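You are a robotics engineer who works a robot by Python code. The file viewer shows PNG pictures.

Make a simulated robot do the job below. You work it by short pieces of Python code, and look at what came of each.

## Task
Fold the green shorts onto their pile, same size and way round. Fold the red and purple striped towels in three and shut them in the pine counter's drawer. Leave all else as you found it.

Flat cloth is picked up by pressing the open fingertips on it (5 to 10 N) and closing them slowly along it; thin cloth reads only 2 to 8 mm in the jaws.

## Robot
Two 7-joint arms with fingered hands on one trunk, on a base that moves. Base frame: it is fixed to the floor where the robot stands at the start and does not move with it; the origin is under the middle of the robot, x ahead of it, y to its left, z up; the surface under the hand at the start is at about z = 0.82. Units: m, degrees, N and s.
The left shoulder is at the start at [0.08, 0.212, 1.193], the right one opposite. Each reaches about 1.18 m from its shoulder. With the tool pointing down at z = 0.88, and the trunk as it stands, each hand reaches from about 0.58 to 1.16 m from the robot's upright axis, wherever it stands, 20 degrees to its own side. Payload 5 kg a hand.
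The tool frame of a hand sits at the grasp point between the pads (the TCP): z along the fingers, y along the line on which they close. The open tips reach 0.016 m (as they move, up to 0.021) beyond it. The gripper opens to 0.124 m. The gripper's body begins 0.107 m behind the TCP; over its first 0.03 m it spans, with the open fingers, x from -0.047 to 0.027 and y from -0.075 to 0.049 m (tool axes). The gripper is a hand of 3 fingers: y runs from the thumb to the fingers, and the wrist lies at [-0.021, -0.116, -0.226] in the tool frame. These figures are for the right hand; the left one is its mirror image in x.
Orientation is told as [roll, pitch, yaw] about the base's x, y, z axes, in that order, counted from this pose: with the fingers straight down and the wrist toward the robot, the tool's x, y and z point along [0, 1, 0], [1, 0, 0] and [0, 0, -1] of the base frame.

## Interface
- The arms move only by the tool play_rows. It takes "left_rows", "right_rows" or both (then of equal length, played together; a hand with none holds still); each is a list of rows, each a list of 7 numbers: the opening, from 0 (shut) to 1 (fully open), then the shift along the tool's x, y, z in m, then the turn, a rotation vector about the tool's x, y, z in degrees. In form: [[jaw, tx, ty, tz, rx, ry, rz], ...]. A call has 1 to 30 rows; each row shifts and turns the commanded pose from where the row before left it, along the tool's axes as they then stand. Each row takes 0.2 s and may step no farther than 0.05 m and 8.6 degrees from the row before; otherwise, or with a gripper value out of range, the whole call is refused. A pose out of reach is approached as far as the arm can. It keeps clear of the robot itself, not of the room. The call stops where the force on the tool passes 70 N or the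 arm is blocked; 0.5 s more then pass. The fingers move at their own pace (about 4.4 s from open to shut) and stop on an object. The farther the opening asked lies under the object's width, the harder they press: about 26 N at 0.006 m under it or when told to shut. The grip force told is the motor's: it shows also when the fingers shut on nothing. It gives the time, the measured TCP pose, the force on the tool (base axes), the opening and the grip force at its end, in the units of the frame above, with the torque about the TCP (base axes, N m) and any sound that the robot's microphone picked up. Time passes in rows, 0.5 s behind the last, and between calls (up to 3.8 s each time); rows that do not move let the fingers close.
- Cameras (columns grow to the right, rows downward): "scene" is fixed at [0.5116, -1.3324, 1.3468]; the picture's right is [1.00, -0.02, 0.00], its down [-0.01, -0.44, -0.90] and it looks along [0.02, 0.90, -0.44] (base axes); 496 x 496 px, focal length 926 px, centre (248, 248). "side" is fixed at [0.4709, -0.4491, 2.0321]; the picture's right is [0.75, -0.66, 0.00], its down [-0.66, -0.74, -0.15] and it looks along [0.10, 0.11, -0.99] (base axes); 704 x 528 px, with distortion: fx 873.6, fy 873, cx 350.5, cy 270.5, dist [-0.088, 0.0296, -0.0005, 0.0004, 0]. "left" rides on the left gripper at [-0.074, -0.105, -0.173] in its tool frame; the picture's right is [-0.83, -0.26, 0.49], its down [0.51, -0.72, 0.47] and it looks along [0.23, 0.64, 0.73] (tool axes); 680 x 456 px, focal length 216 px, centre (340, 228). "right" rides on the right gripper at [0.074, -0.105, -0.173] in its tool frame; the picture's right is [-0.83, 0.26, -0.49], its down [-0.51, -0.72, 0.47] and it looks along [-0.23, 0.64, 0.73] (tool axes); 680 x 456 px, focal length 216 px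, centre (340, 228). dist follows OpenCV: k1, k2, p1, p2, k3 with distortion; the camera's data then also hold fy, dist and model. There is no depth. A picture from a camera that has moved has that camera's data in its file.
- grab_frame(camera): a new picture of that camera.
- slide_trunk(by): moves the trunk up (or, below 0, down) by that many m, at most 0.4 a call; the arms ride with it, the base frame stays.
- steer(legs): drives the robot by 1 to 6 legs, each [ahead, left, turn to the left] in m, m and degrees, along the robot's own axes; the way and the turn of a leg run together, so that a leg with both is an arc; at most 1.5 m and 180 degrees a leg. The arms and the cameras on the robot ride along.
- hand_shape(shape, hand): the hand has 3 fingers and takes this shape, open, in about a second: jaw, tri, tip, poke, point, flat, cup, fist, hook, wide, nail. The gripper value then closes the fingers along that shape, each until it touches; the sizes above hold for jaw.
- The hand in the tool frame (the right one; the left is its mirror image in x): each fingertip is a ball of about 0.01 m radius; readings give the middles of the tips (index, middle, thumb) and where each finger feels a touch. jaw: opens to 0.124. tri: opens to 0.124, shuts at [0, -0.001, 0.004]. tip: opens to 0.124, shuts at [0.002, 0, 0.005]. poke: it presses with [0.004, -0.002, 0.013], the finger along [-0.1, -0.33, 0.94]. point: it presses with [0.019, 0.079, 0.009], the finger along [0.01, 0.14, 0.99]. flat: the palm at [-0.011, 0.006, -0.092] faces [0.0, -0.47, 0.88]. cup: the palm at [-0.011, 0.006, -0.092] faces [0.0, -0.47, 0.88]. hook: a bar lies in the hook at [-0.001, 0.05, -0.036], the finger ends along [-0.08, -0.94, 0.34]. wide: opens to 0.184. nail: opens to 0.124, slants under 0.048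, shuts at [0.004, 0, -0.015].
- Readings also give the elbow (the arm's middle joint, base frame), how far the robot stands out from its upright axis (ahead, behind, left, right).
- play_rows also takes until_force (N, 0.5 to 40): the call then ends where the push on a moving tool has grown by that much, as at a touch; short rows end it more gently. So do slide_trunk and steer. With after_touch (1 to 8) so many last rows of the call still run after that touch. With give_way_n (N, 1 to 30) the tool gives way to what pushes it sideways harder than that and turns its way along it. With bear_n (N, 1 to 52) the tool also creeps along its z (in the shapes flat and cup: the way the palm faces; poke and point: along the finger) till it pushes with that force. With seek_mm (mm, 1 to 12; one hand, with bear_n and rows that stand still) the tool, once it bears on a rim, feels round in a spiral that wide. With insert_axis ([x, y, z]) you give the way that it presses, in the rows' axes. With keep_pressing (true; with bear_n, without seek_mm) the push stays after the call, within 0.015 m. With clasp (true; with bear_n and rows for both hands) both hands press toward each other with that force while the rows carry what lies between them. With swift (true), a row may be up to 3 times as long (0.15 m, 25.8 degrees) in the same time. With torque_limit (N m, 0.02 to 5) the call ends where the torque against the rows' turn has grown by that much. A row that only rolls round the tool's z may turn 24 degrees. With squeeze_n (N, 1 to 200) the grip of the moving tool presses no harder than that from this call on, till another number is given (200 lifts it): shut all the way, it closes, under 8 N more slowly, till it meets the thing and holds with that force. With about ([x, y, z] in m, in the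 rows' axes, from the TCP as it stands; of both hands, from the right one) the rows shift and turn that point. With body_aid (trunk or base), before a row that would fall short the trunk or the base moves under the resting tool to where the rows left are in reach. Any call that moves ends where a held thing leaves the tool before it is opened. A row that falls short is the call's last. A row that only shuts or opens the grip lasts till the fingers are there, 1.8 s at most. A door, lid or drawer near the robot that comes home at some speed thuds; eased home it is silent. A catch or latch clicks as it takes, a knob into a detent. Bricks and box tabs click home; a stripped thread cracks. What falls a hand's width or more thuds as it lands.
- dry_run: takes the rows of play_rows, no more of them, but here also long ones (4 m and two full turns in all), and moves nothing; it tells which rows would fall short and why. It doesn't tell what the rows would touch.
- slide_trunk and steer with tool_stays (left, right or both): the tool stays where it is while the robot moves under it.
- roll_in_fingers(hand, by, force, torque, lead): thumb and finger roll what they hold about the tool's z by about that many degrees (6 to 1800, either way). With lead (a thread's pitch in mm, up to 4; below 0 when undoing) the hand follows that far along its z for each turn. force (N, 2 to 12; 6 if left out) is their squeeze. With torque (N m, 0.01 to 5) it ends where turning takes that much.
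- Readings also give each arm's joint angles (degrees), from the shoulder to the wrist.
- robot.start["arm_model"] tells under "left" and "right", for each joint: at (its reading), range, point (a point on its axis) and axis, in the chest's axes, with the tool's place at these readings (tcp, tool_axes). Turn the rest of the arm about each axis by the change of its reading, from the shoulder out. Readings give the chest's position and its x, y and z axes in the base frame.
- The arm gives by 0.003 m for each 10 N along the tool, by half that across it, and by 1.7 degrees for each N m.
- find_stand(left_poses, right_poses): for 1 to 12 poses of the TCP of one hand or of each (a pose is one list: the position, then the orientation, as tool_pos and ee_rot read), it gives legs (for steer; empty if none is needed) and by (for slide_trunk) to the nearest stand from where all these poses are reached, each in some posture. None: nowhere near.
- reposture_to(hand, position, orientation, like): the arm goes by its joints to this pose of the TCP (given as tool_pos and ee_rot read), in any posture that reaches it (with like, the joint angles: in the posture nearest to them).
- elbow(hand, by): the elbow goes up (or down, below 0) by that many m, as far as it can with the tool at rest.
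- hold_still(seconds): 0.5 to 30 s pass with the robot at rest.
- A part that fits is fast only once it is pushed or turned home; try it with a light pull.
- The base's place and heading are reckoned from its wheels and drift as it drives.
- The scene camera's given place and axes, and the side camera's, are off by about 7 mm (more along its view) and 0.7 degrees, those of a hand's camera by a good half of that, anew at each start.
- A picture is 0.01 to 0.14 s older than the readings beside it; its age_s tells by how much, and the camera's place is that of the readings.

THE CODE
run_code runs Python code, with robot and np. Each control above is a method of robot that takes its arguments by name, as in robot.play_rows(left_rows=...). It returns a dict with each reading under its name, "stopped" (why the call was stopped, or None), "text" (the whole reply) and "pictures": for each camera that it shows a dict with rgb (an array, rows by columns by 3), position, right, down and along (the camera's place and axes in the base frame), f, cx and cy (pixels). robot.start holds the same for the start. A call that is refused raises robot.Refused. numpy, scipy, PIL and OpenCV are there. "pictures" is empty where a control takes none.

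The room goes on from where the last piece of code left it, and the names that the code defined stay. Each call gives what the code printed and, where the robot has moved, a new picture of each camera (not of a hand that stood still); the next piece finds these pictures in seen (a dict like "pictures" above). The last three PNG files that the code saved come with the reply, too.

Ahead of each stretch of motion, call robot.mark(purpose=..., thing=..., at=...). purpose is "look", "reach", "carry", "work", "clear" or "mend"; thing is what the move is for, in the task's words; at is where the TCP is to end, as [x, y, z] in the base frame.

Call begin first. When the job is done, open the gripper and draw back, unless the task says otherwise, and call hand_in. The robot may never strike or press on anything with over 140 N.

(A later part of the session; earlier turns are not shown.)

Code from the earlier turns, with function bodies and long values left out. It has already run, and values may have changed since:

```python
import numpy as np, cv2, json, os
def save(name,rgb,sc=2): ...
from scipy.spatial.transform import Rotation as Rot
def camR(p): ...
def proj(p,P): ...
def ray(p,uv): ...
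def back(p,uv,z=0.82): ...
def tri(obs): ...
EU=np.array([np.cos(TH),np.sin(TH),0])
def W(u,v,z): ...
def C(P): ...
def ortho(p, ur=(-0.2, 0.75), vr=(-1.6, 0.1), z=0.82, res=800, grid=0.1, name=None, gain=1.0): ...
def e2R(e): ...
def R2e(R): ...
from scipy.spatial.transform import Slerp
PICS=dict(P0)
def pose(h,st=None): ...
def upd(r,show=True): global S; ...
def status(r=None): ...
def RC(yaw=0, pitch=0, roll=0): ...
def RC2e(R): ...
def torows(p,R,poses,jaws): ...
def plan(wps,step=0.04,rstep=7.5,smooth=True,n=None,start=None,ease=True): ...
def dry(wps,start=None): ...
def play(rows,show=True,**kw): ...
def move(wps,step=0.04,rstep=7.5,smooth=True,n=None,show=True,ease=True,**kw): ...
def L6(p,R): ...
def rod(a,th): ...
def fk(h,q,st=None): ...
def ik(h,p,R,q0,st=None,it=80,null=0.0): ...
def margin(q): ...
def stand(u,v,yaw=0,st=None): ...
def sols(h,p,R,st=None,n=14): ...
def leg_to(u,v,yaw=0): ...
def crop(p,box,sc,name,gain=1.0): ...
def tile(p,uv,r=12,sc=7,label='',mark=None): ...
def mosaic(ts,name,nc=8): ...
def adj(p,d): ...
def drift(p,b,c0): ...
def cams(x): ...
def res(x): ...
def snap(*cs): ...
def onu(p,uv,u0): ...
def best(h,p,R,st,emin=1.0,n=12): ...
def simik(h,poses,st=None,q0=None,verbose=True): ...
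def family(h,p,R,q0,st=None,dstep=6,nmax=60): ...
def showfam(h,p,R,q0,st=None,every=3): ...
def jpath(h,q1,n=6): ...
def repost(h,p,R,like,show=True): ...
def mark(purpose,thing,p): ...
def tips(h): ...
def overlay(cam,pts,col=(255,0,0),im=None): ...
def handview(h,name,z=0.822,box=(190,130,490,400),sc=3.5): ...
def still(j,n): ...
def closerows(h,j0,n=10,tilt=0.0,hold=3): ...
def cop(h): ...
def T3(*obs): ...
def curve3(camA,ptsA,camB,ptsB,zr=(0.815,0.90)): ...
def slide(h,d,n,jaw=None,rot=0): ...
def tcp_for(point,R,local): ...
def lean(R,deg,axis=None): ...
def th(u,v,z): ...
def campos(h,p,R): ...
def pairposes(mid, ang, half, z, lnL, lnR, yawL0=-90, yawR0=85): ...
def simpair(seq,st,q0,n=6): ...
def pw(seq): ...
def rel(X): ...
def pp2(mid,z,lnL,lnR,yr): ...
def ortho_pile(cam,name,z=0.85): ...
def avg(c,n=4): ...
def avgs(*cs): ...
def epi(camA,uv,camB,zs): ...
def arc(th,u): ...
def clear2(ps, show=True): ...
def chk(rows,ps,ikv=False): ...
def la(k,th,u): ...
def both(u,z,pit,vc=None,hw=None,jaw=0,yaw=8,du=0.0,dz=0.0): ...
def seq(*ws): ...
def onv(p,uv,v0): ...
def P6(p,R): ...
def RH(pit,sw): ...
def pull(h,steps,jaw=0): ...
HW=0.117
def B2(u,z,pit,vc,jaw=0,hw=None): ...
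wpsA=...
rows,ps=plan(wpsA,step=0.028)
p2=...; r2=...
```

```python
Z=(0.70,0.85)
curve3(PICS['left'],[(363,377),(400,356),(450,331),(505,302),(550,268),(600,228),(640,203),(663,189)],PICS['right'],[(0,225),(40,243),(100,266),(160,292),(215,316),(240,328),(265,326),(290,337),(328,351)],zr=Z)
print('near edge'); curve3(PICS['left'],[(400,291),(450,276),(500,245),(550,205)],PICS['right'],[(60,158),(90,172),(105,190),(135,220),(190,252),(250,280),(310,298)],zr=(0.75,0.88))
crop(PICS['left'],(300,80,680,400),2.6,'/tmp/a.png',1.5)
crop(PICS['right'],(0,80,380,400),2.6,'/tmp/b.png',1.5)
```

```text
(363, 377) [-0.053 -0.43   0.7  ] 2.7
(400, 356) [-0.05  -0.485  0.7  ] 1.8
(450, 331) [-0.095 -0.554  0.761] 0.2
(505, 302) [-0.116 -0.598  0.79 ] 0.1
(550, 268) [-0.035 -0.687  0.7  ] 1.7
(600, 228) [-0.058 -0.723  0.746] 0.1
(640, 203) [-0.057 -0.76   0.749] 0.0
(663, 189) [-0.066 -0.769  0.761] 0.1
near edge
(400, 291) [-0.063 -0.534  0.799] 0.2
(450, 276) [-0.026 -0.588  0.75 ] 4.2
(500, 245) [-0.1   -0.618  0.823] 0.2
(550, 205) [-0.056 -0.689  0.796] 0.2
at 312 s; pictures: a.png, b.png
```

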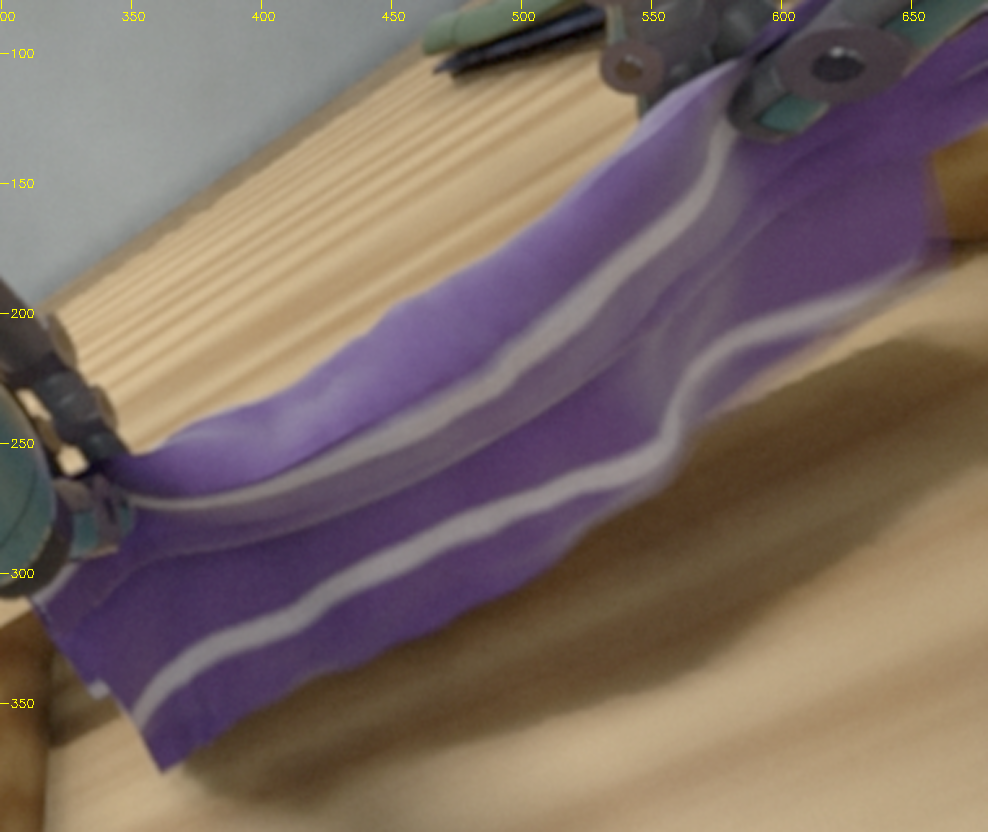

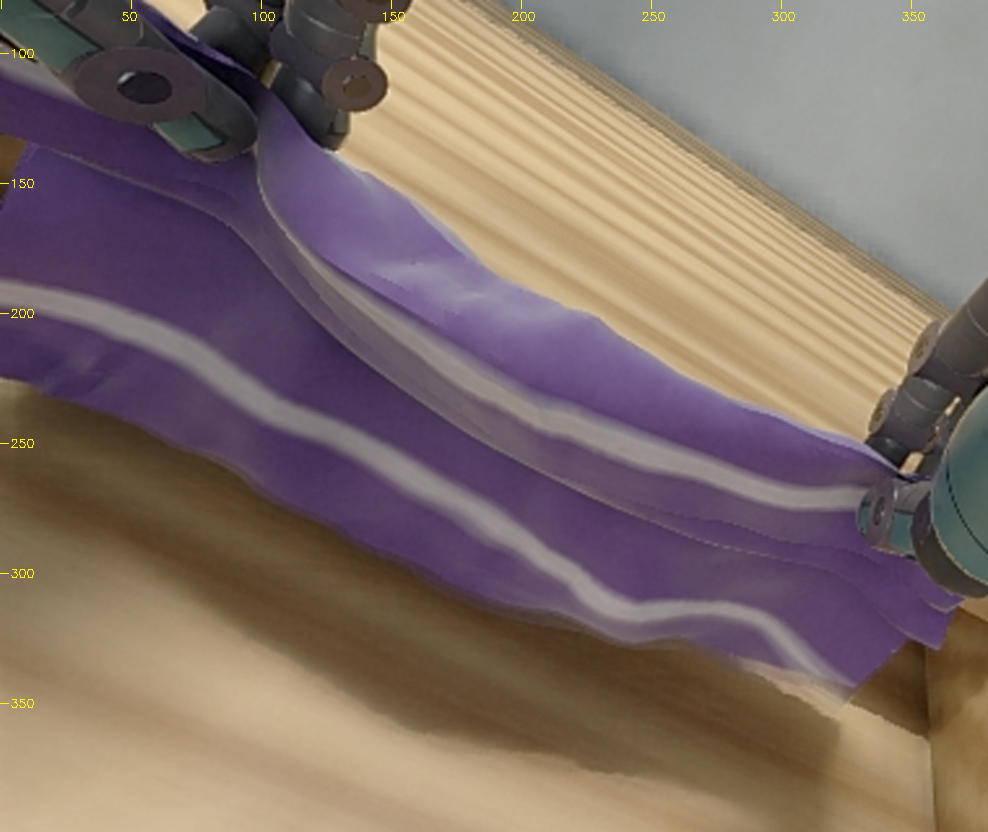

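```python
mark('carry','purple striped towel',W(-0.15,-0.613+HW,0.742))
r=upd(robot.elbow(hand='left',by=0.08))
rows,ps=plan(seq(B2(-0.078,0.828,-30,-0.613),B2(-0.13,0.797,-30,-0.613),B2(-0.185,0.780,-31,-0.613),B2(-0.175,0.761,-32,-0.613),B2(-0.148,0.744,-32,-0.613)),step=0.016)
chk(rows,ps)
r=play(rows)
avgs('left','right','scene','side')
crop(PICS['left'],(280,60,680,400),2.5,'/tmp/a.png',1.5)
crop(PICS['right'],(0,60,400,400),2.5,'/tmp/b.png',1.5)
crop(PICS['side'],(60,340,300,528),4,'/tmp/c.png',1.5)
```

```text
t 313.0 stopped: None base [-0.3968, -0.2886, -20.3]
  L C [-0.0618 -0.4964  0.8529] rpyC [  0.1 -29.4  -4. ] F [0.4, 0.1, -0.1] open 0.0058 gf 26.1 q [33.7, 50.3, -37.1, 127.0, -8.8, -54.6, 61.5] elb [-0.57 -0.14  0.96]
  R C [-0.0606 -0.7313  0.8583] rpyC [ -0.3 -29.9   4.4] F [-0.2, -0.1, -0.2] open 0.0059 gf 26.3 q [78.6, 41.5, -91.5, 124.7, -13.3, -80.6, 91.1] elb [-0.33 -1.2   1.05]
14 rows: ['every row is in reach']
min hand clearance 0.061
left q end [ 15.  48. -35. 124. -34. -44.  75.] elbow v -0.15 -0.13 zmin 0.94 err 0.0003
right q end [  68.   40. -100.  122.  -32.  -83.  100.] elbow v -1.2 -1.19 zmin 0.99 err 0.0003
t 316.3 stopped: None base [-0.3968, -0.2886, -20.4]
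  L C [-0.1477 -0.4971  0.7416] rpyC [  0. -32.  -4.] F [0.3, 0.2, 1.2] open 0.0059 gf 26.3 q [15.3, 47.5, -35.0, 123.8, -33.3, -44.4, 74.1] elb [-0.68 -0.16  0.94]
  R C [-0.1488 -0.7293  0.7469] rpyC [  0.4 -31.6   3.7] F [-0.5, -0.3, 1.1] open 0.0059 gf 26.0 q [67.5, 40.0, -99.1, 121.9, -31.2, -83.3, 99.6] elb [-0.38 -1.19  0.99]
at 316 s; pictures: scene, right, left, side, a.png, b.png, c.png
```

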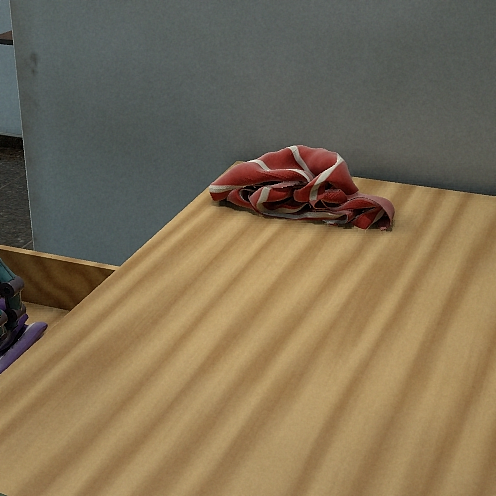

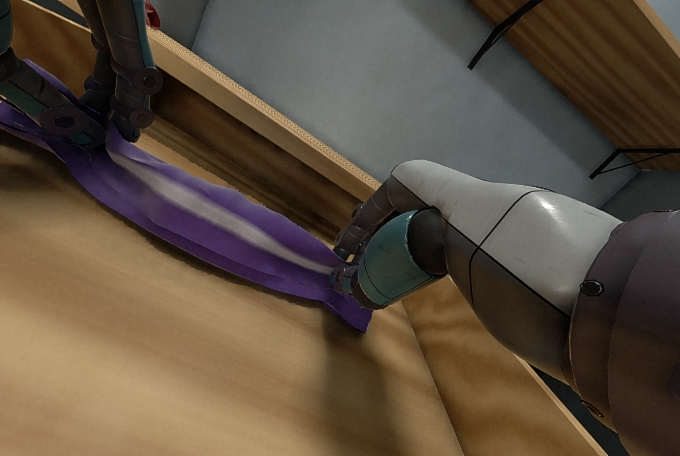

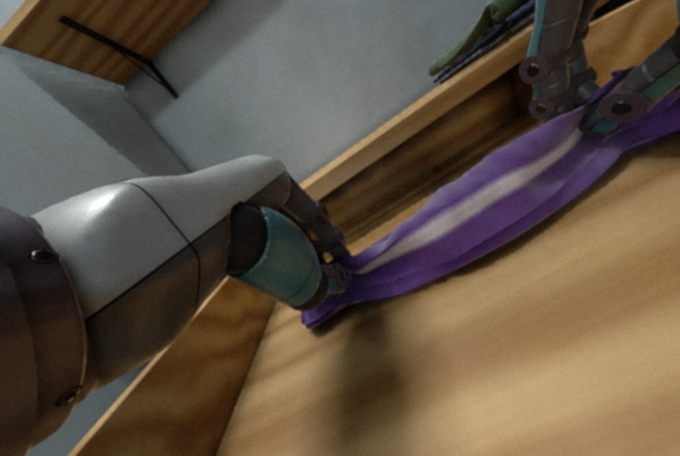

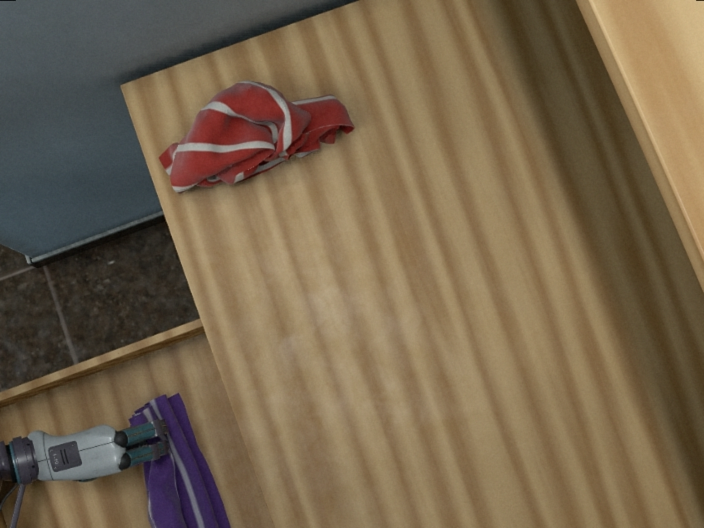

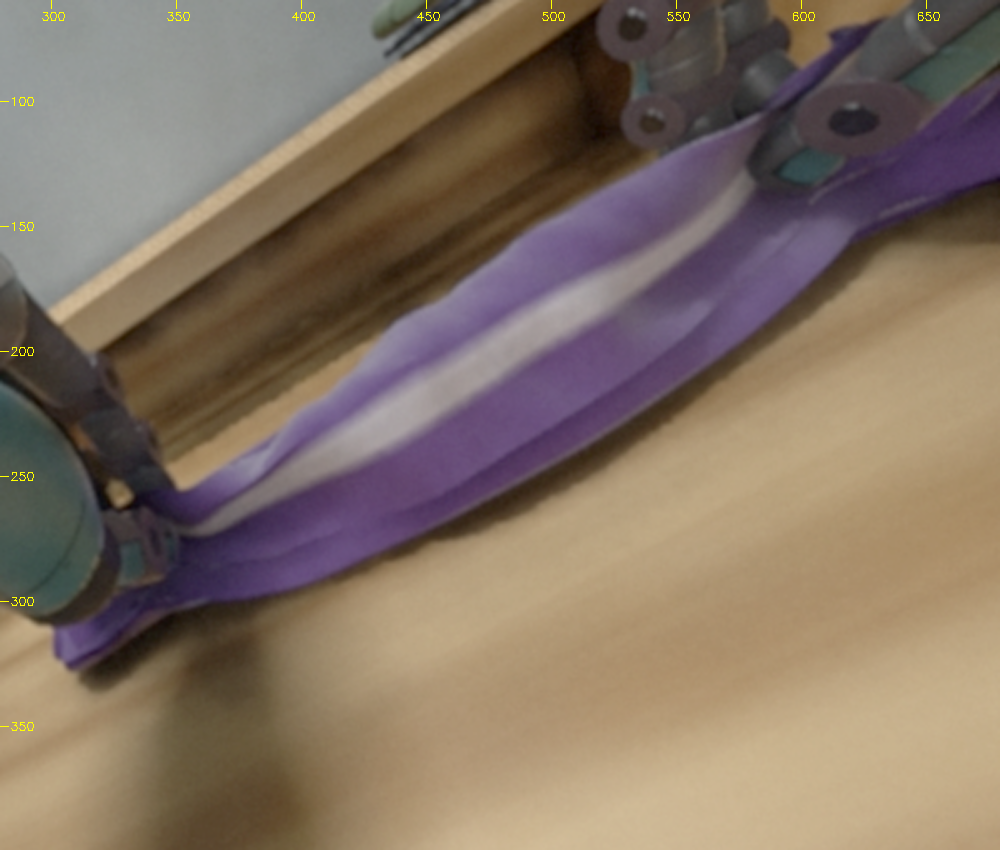

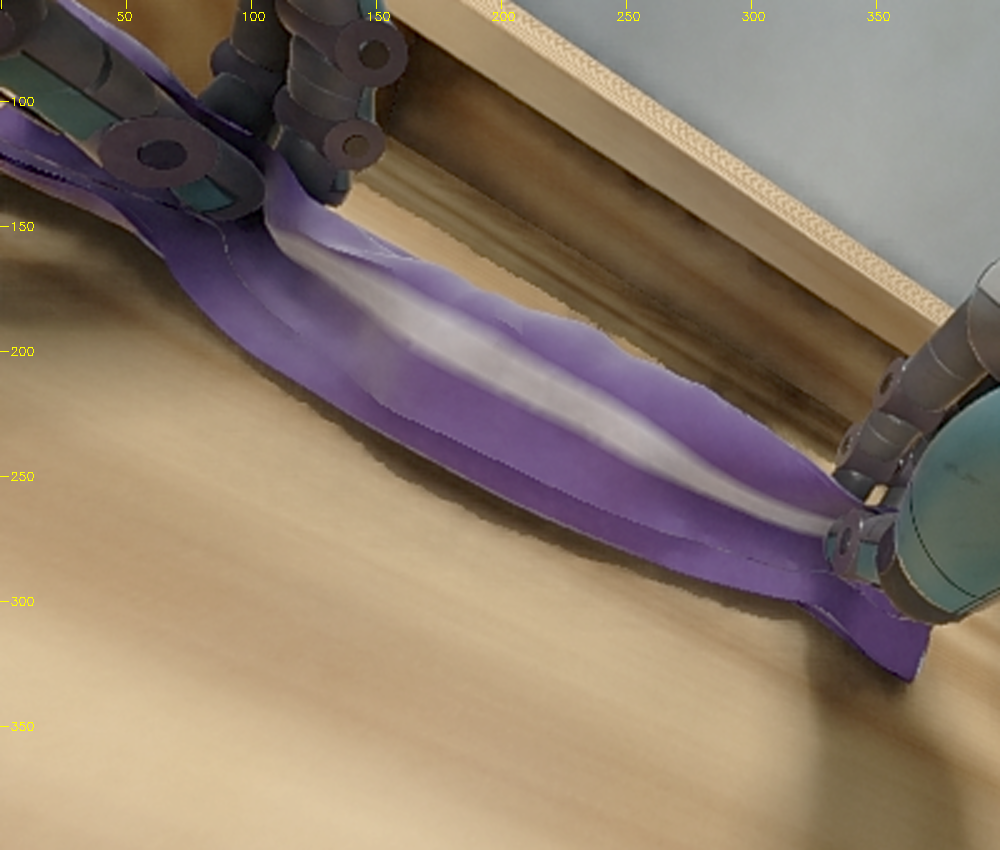

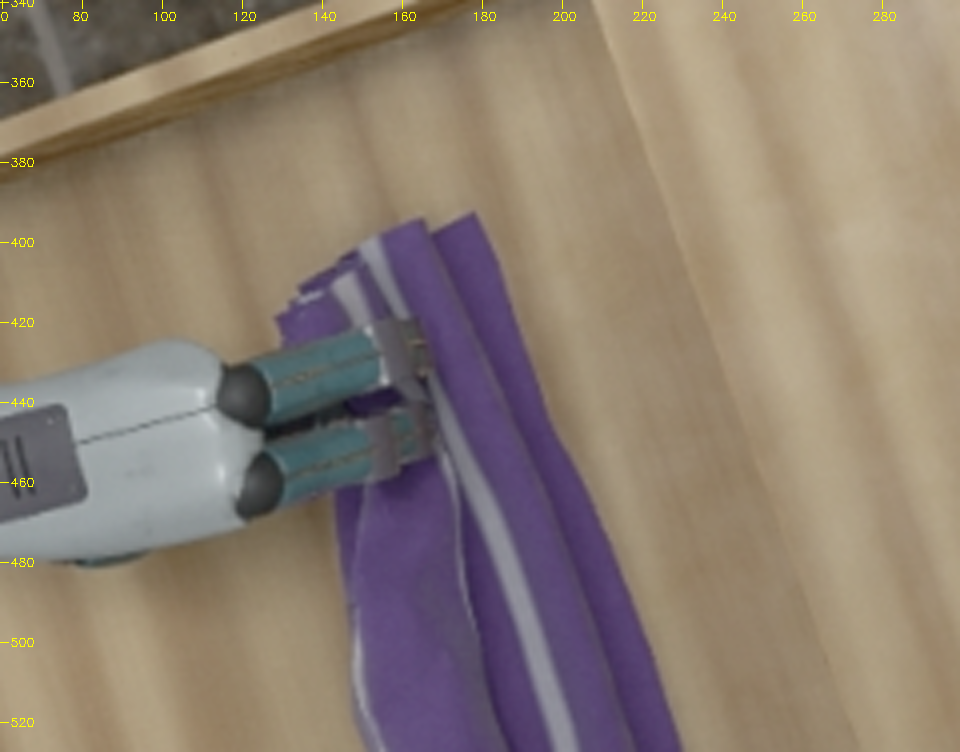

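```python
rows,ps=plan(seq(B2(-0.172,0.743,-24,-0.613),B2(-0.192,0.737,-10,-0.613),B2(-0.198,0.733,0,-0.613)),step=0.01,rstep=4.5)
chk(rows,ps)
mark('carry','purple striped towel',W(-0.198,-0.613+HW,0.73))
r=play(rows)
avgs('left','right','scene','side')
crop(PICS['left'],(280,40,680,400),2.5,'/tmp/a.png',1.5)
crop(PICS['right'],(0,40,400,400),2.5,'/tmp/b.png',1.5)
crop(PICS['side'],(40,340,280,528),4,'/tmp/c.png',1.5)
```

```text
9 rows: ['every row is in reach']
min hand clearance 0.051
left q end [ 31.  53. -43. 128.  12. -68.  55.] elbow v -0.15 -0.12 zmin 0.94 err 0.0
right q end [ 73.  40. -92. 126.  11. -83.  88.] elbow v -1.2 -1.2 zmin 0.99 err 0.0002
t 318.6 stopped: None base [-0.3968, -0.2886, -20.3]
  L C [-0.1979 -0.4959  0.7304] rpyC [ 0.  -0.3 -3.9] F [0.6, 0.3, 0.9] open 0.0056 gf 26.4 q [30.7, 53.1, -42.5, 128.1, 11.9, -67.6, 55.4] elb [-0.59 -0.13  0.98]
  R C [-0.1973 -0.7293  0.7367] rpyC [ 0.  -0.4  4.1] F [-0.6, -0.2, 0.1] open 0.0061 gf 25.9 q [72.4, 40.4, -91.9, 125.6, 10.0, -83.0, 88.0] elb [-0.35 -1.2   1.02]
at 319 s; pictures: scene, right, left, side, a.png, b.png, c.png
```

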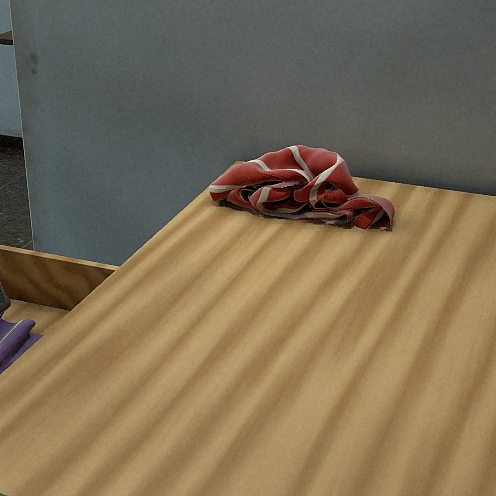

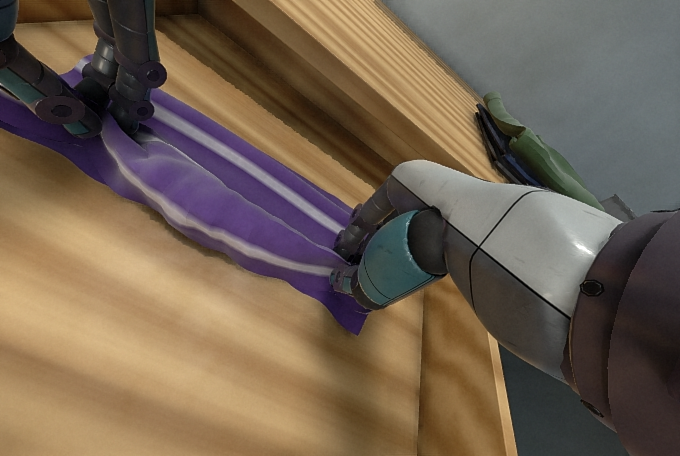

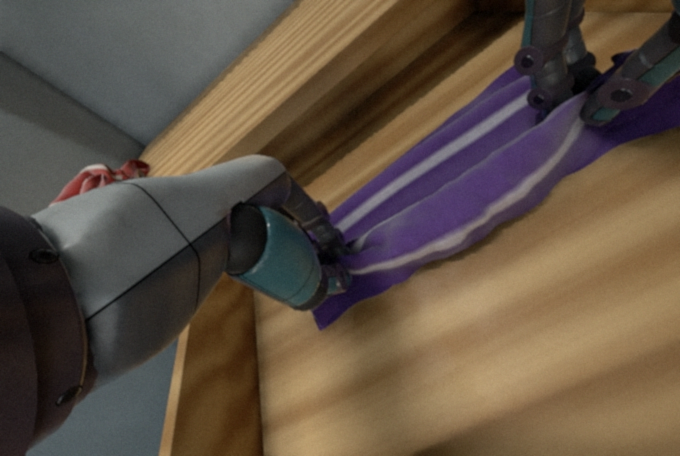

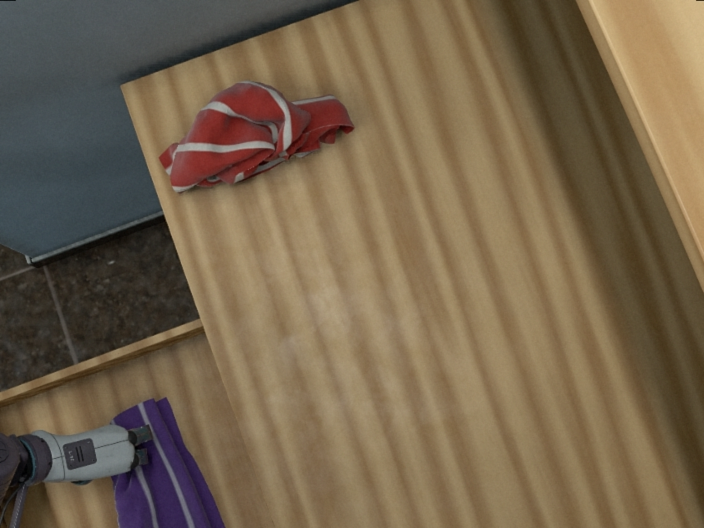

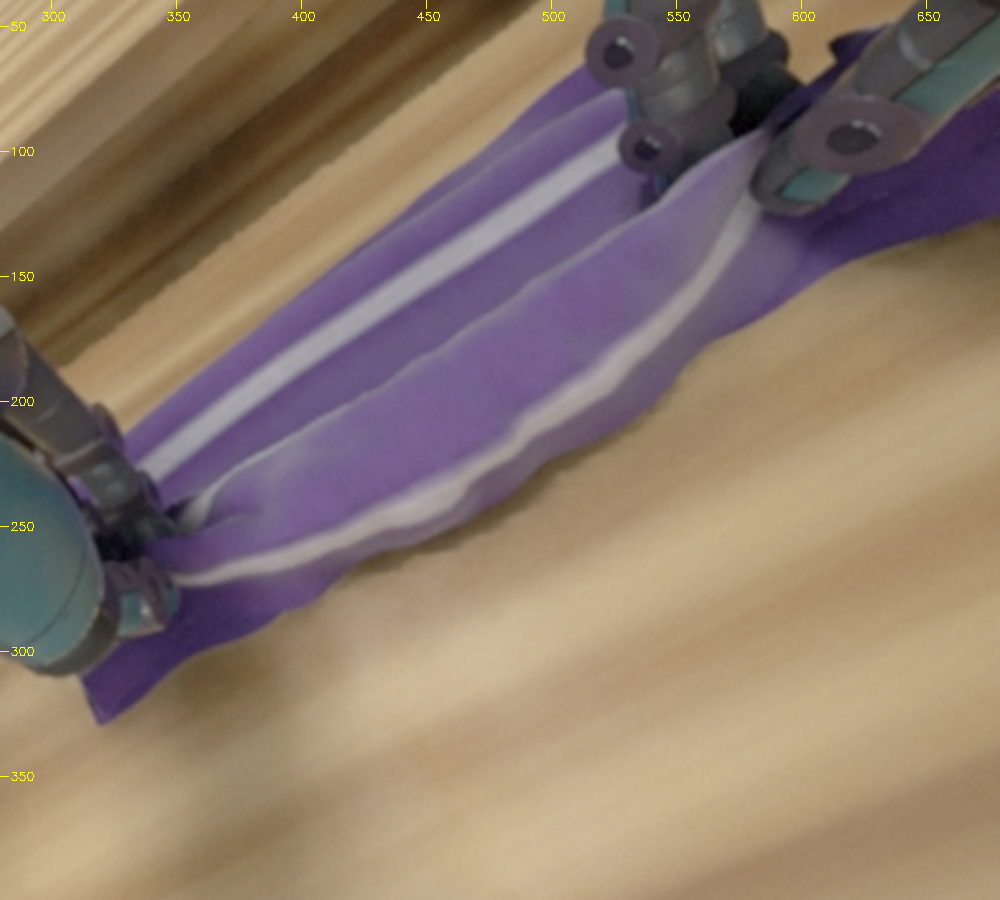

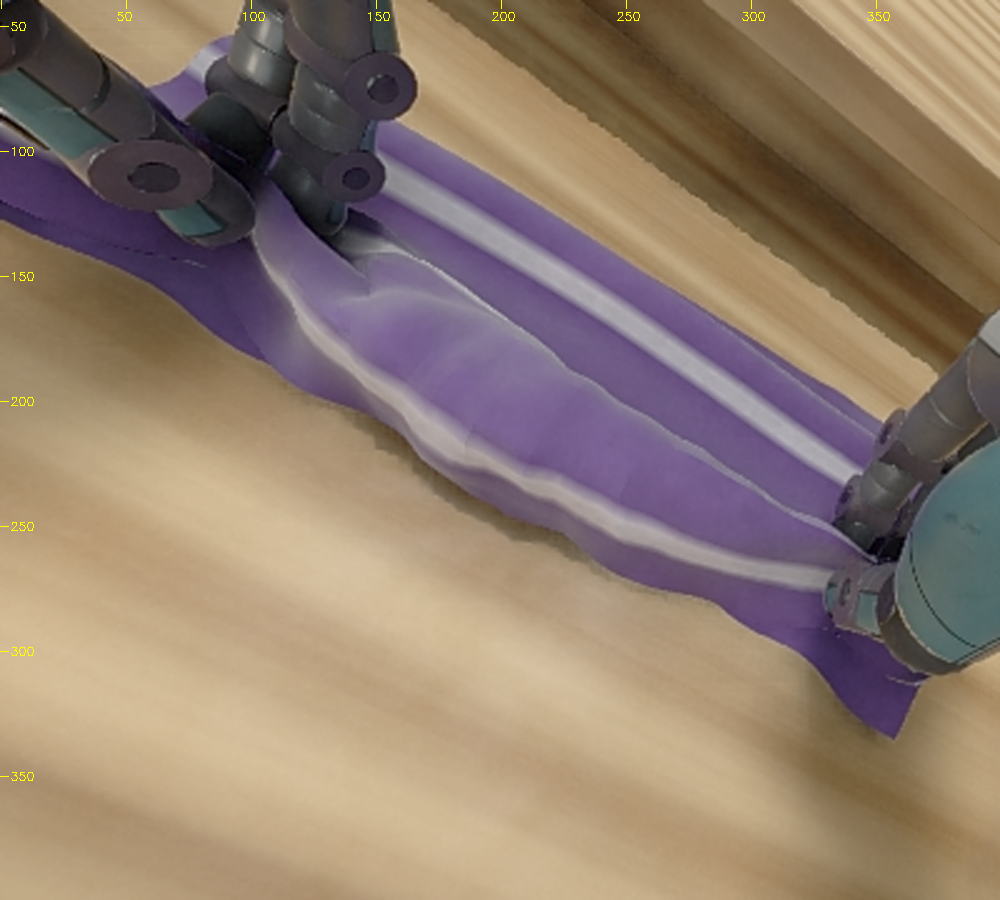

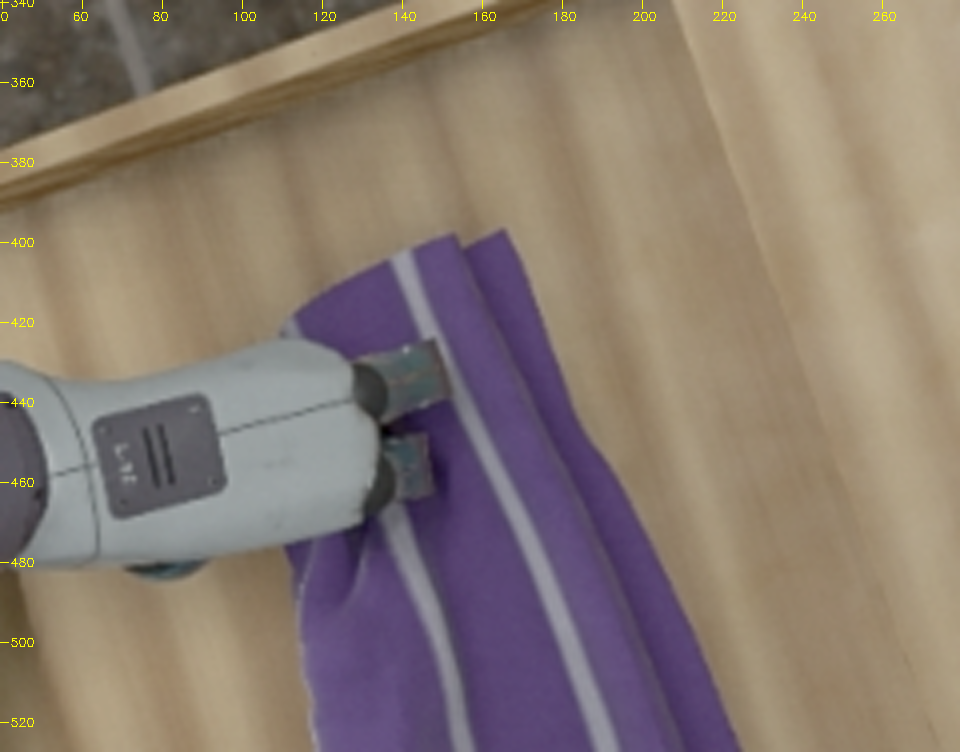

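```python
mark('work','purple striped towel',W(-0.167,-0.613+HW,0.722))
r=play({'left':still(0,5),'right':still(0,5)},bear_n=6)
def fwd_rows(h,du,jaws):
    p,R=pose(h); d=R.T@EU*du/len(jaws)
    return [[float(j),float(d[0]),float(d[1]),0,0,0,0] for j in jaws]
jw=np.linspace(0.08,0.5,11)
r=play({h:fwd_rows(h,0.031,jw) for h in ('left','right')},bear_n=6)
print(cop('left'),cop('right'))
avgs('left','right','scene','side')
crop(PICS['left'],(280,40,680,400),2.5,'/tmp/a.png',1.5)
crop(PICS['right'],(0,40,400,400),2.5,'/tmp/b.png',1.5)
crop(PICS['side'],(40,340,280,528),4,'/tmp/c.png',1.5)
```

```text
t 319.9 stopped: None base [-0.3968, -0.2886, -20.4]
  L C [-0.198  -0.4961  0.7257] rpyC [ 0.  -0.4 -3.9] F [0.7, -0.2, 3.0] open 0.0056 gf 25.8 q [30.4, 52.9, -42.6, 127.6, 11.4, -67.1, 55.4] elb [-0.6  -0.13  0.97]
  R C [-0.1971 -0.7296  0.7297] rpyC [-0.  -0.5  4.1] F [-0.7, -0.1, 1.8] open 0.0061 gf 26.2 q [71.8, 40.3, -92.0, 124.9, 9.3, -82.4, 88.1] elb [-0.35 -1.2   1.02]
t 322.6 stopped: None base [-0.3968, -0.2886, -20.3]
  L C [-0.1672 -0.4958  0.725 ] rpyC [ 0.  -0.3 -3.9] F [0.1, 0.1, 0.7] open 0.0597 gf 0.0 q [33.5, 50.9, -42.4, 124.2, 13.8, -67.0, 52.9] elb [-0.58 -0.14  0.96]
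  R C [-0.1666 -0.7299  0.728 ] rpyC [ 0.  -0.2  4.1] F [0.0, 0.1, 4.0] open 0.0654 gf 5.0 q [72.7, 39.8, -90.3, 121.5, 11.7, -79.9, 86.0] elb [-0.35 -1.19  1.02]
None [ 0.0184 -0.0082]
at 324 s; pictures: scene, right, left, side, a.png, b.png, c.png
```

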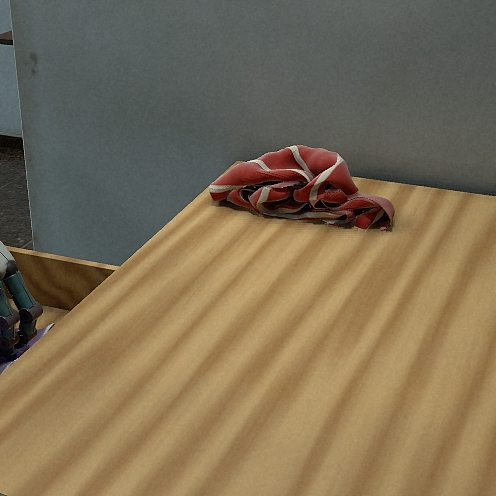

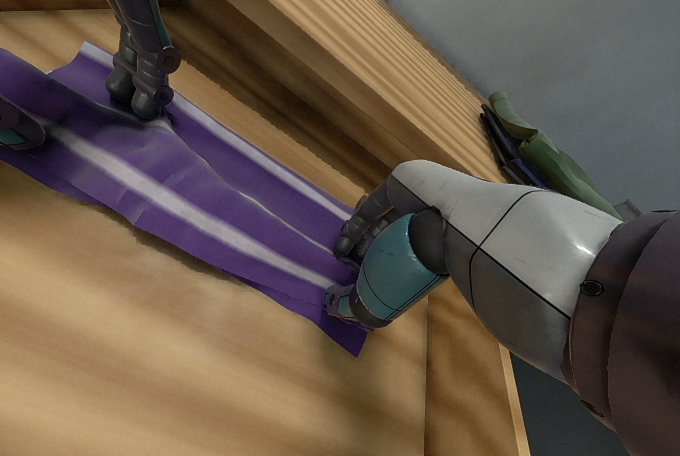

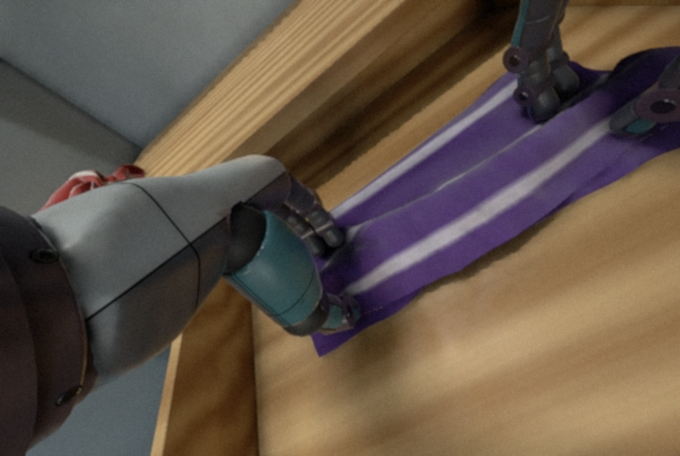

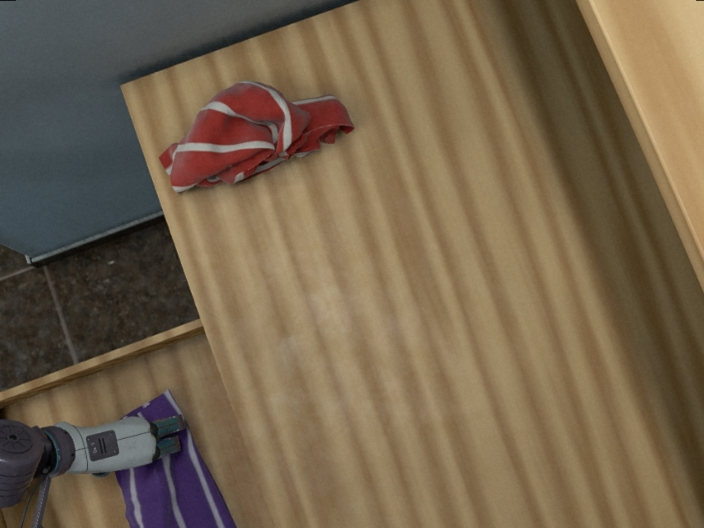

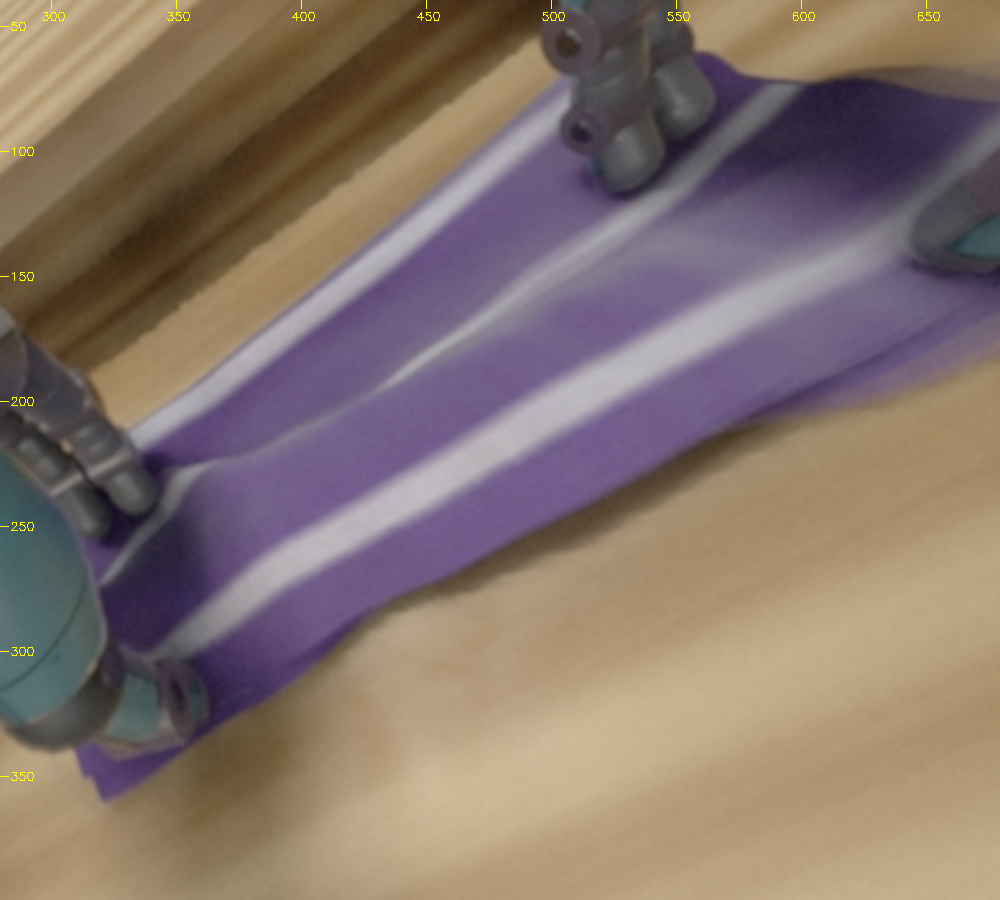

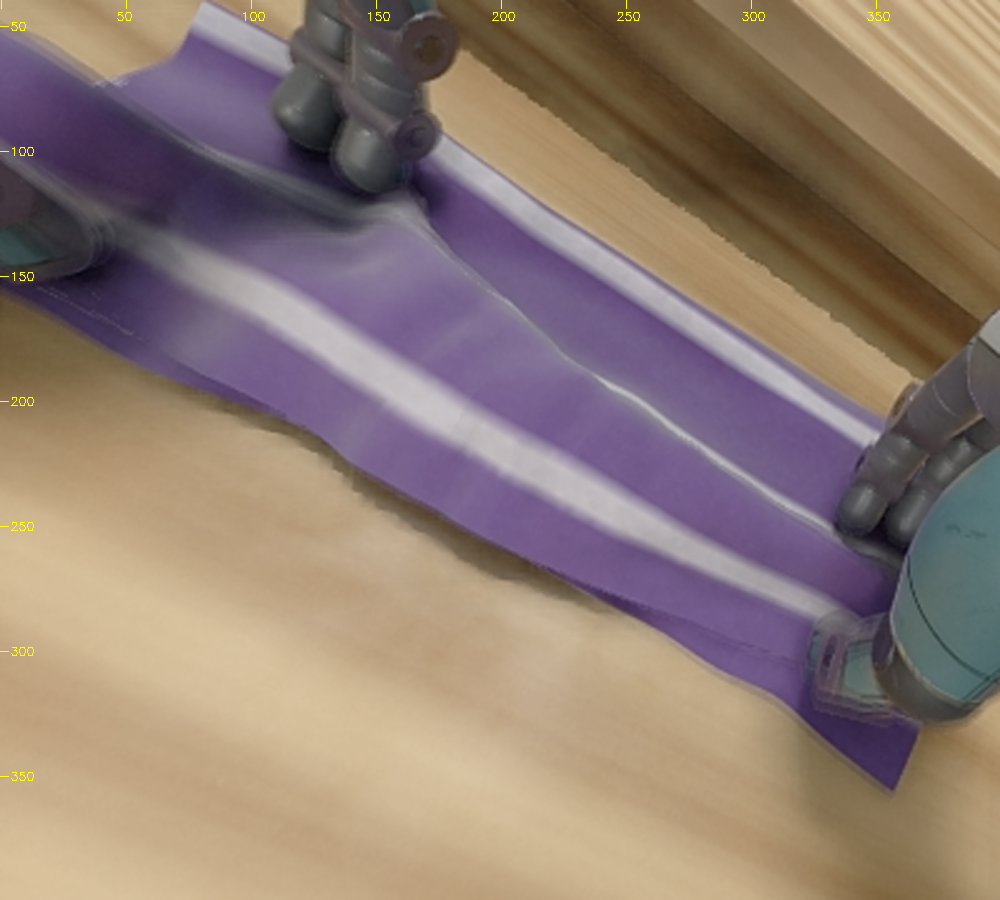

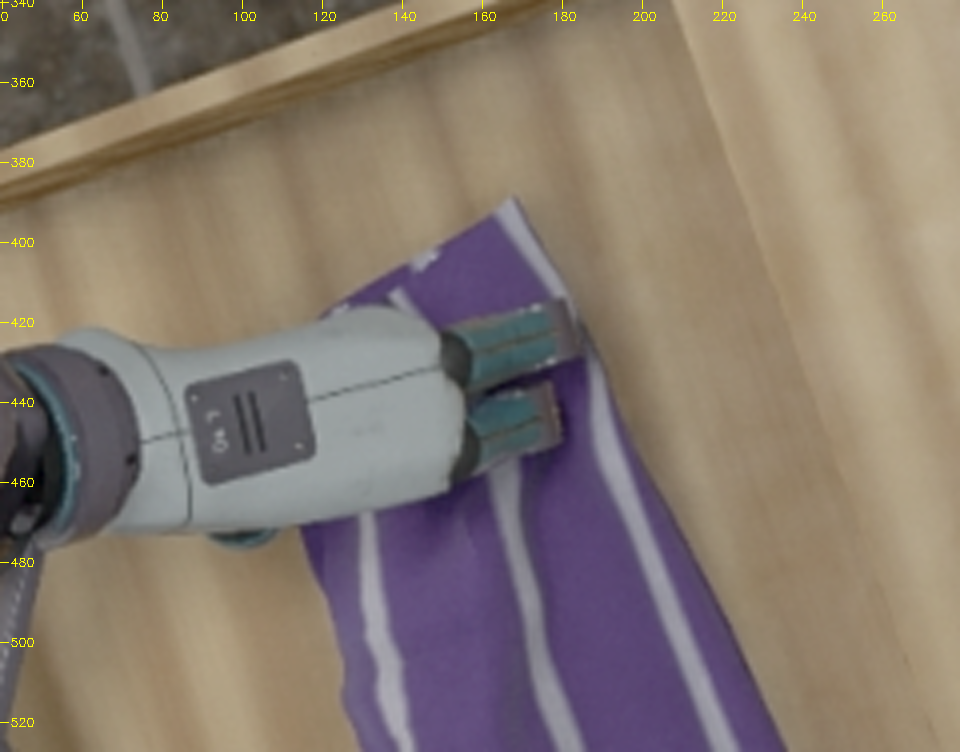

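```python
print([C(back(PICS['side'],uv,0.712)).round(3)-np.array([0.171,0,0]) for uv in [(76,383),(122,527)]],[C(back(PICS['side'],uv,0.712)).round(3) for uv in [(0,490),(10,527)]])
crop(PICS['side'],(0,380,120,528),6,'/tmp/a.png',1.5)
ortho(PICS['side'],(-0.42,0.02),(-0.70,-0.33),z=0.72,res=1800,grid=0.05,name='/tmp/b.png',gain=1.4)
wps={h:[(pose(h)[0]-0.13*EU,RC(-4 if h=='left' else 4,-4),0.5)] for h in ('left','right')}
rows,ps=plan(wps,step=0.012); chk(rows,ps)
```

```text
[array([-0.402, -0.364,  0.712]), array([-0.404, -0.591,  0.712])] [array([-0.391, -0.476,  0.712]), array([-0.394, -0.534,  0.712])]
12 rows: ['every row is in reach']
min hand clearance 0.051
left q end [ 16.  58. -42. 137.  -4. -65.  65.] elbow v -0.14 -0.1 zmin 0.97 err 0.0003
right q end [ 65.  41. -97. 134.  -5. -91.  93.] elbow v -1.2 -1.19 zmin 0.98 err 0.0003
at 324 s; pictures: scene, side, a.png, b.png
```

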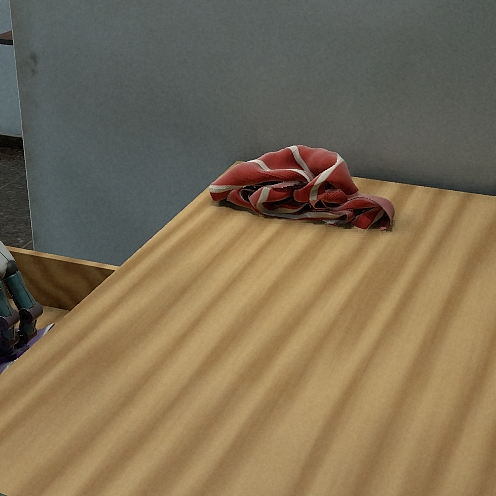

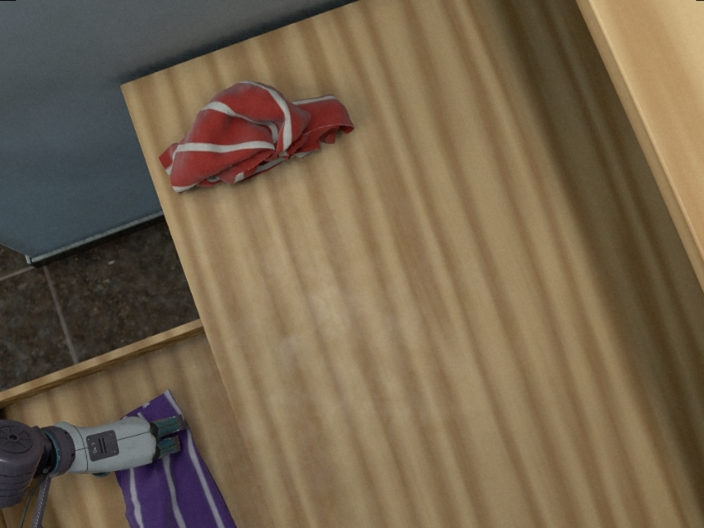

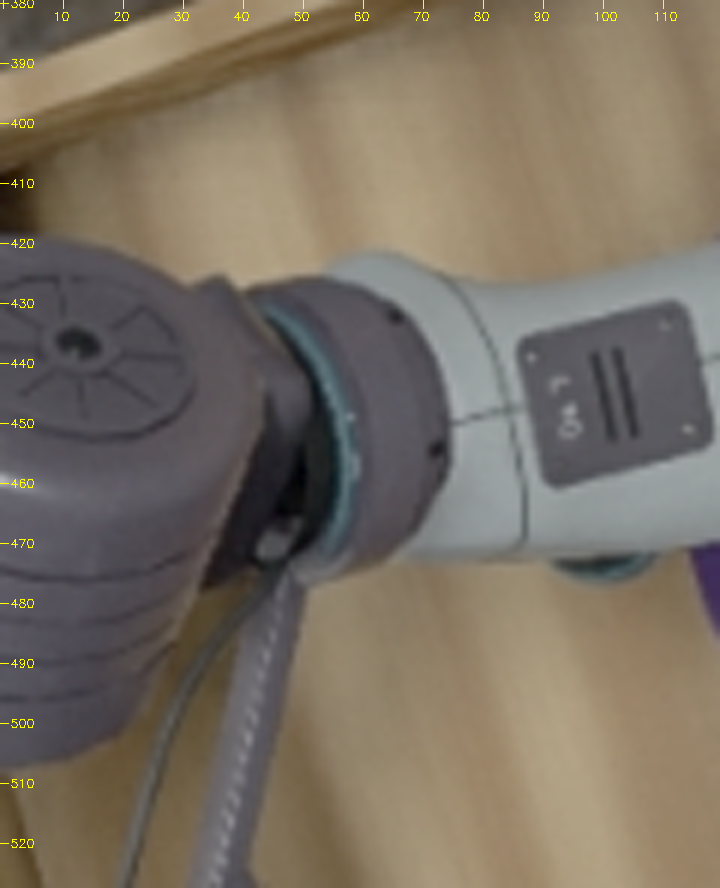

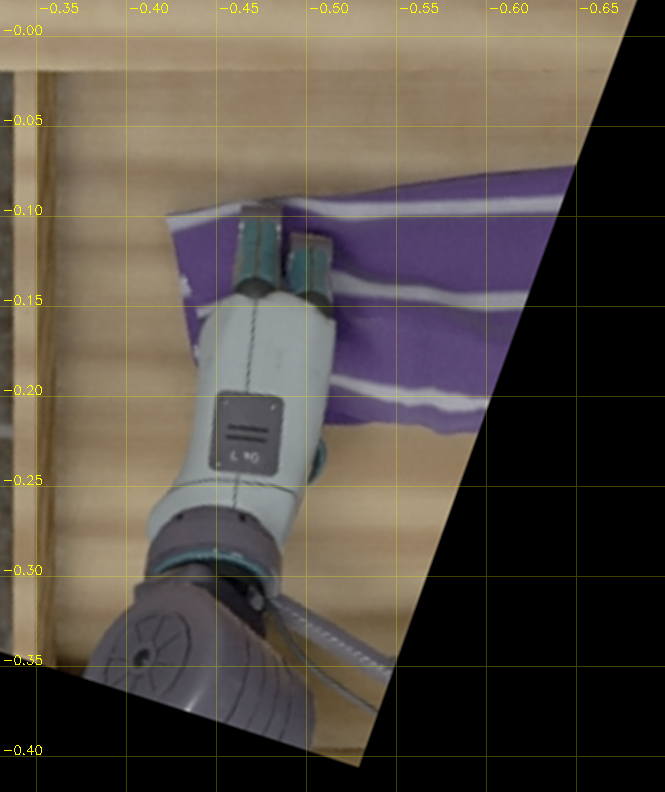

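```python
def drag_rows(h,du,n,jaw,pit,yaw):
    p,R=pose(h); R1=RC(yaw,pit); TLo=np.array([0,-0.042,0.003])
    th=p+R@TLo
    Rm=Slerp([0,1],Rot.from_matrix([R,R1]))([0.5]).as_matrix()[0]
    ps=[(th-Rm@TLo,Rm),(th-R1@TLo,R1)]+[(th-R1@TLo,R1)]*3
    w=np.ones(n); w[0]=w[-1]=0.5; s=np.cumsum(w)/w.sum()
    ps+=[(th-R1@TLo+du*EU*k,R1) for k in s]
    return torows(p,R,ps,[jaw]*len(ps))
rows={'left':drag_rows('left',-0.125,13,0.5,-4,-4),'right':drag_rows('right',-0.125,13,0.5,-4,4)}
mark('mend','purple striped towel',W(-0.292,-0.496,0.726))
r=play(rows,bear_n=6)
print(cop('left'),cop('right'))
avgs('left','right','scene','side')
crop(PICS['left'],(280,20,680,400),2.4,'/tmp/a.png',1.5)
crop(PICS['right'],(0,20,400,400),2.4,'/tmp/b.png',1.5)
ortho(PICS['side'],(-0.42,0.02),(-0.70,-0.33),z=0.72,res=1800,grid=0.05,name='/tmp/c.png',gain=1.4)
```

```text
t 327.9 stopped: None base [-0.3968, -0.2886, -20.4]
  L C [-0.2915 -0.4954  0.7265] rpyC [-0.1 -3.6 -3.9] F [2.2, -0.8, 8.6] open 0.0626 gf 0.0 q [15.4, 57.3, -39.9, 136.7, -2.3, -64.7, 62.8] elb [-0.67 -0.1   1.  ]
  R C [-0.2915 -0.7301  0.7312] rpyC [-0.2 -3.7  3.9] F [1.7, -1.4, 7.7] open 0.063 gf 0.0 q [62.1, 41.1, -93.5, 133.7, -4.8, -91.0, 89.9] elb [-0.41 -1.2   0.97]
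[-0.0068 -0.0506] [ 0.0106 -0.0433]
at 328 s; pictures: scene, right, left, side, a.png, b.png, c.png
```

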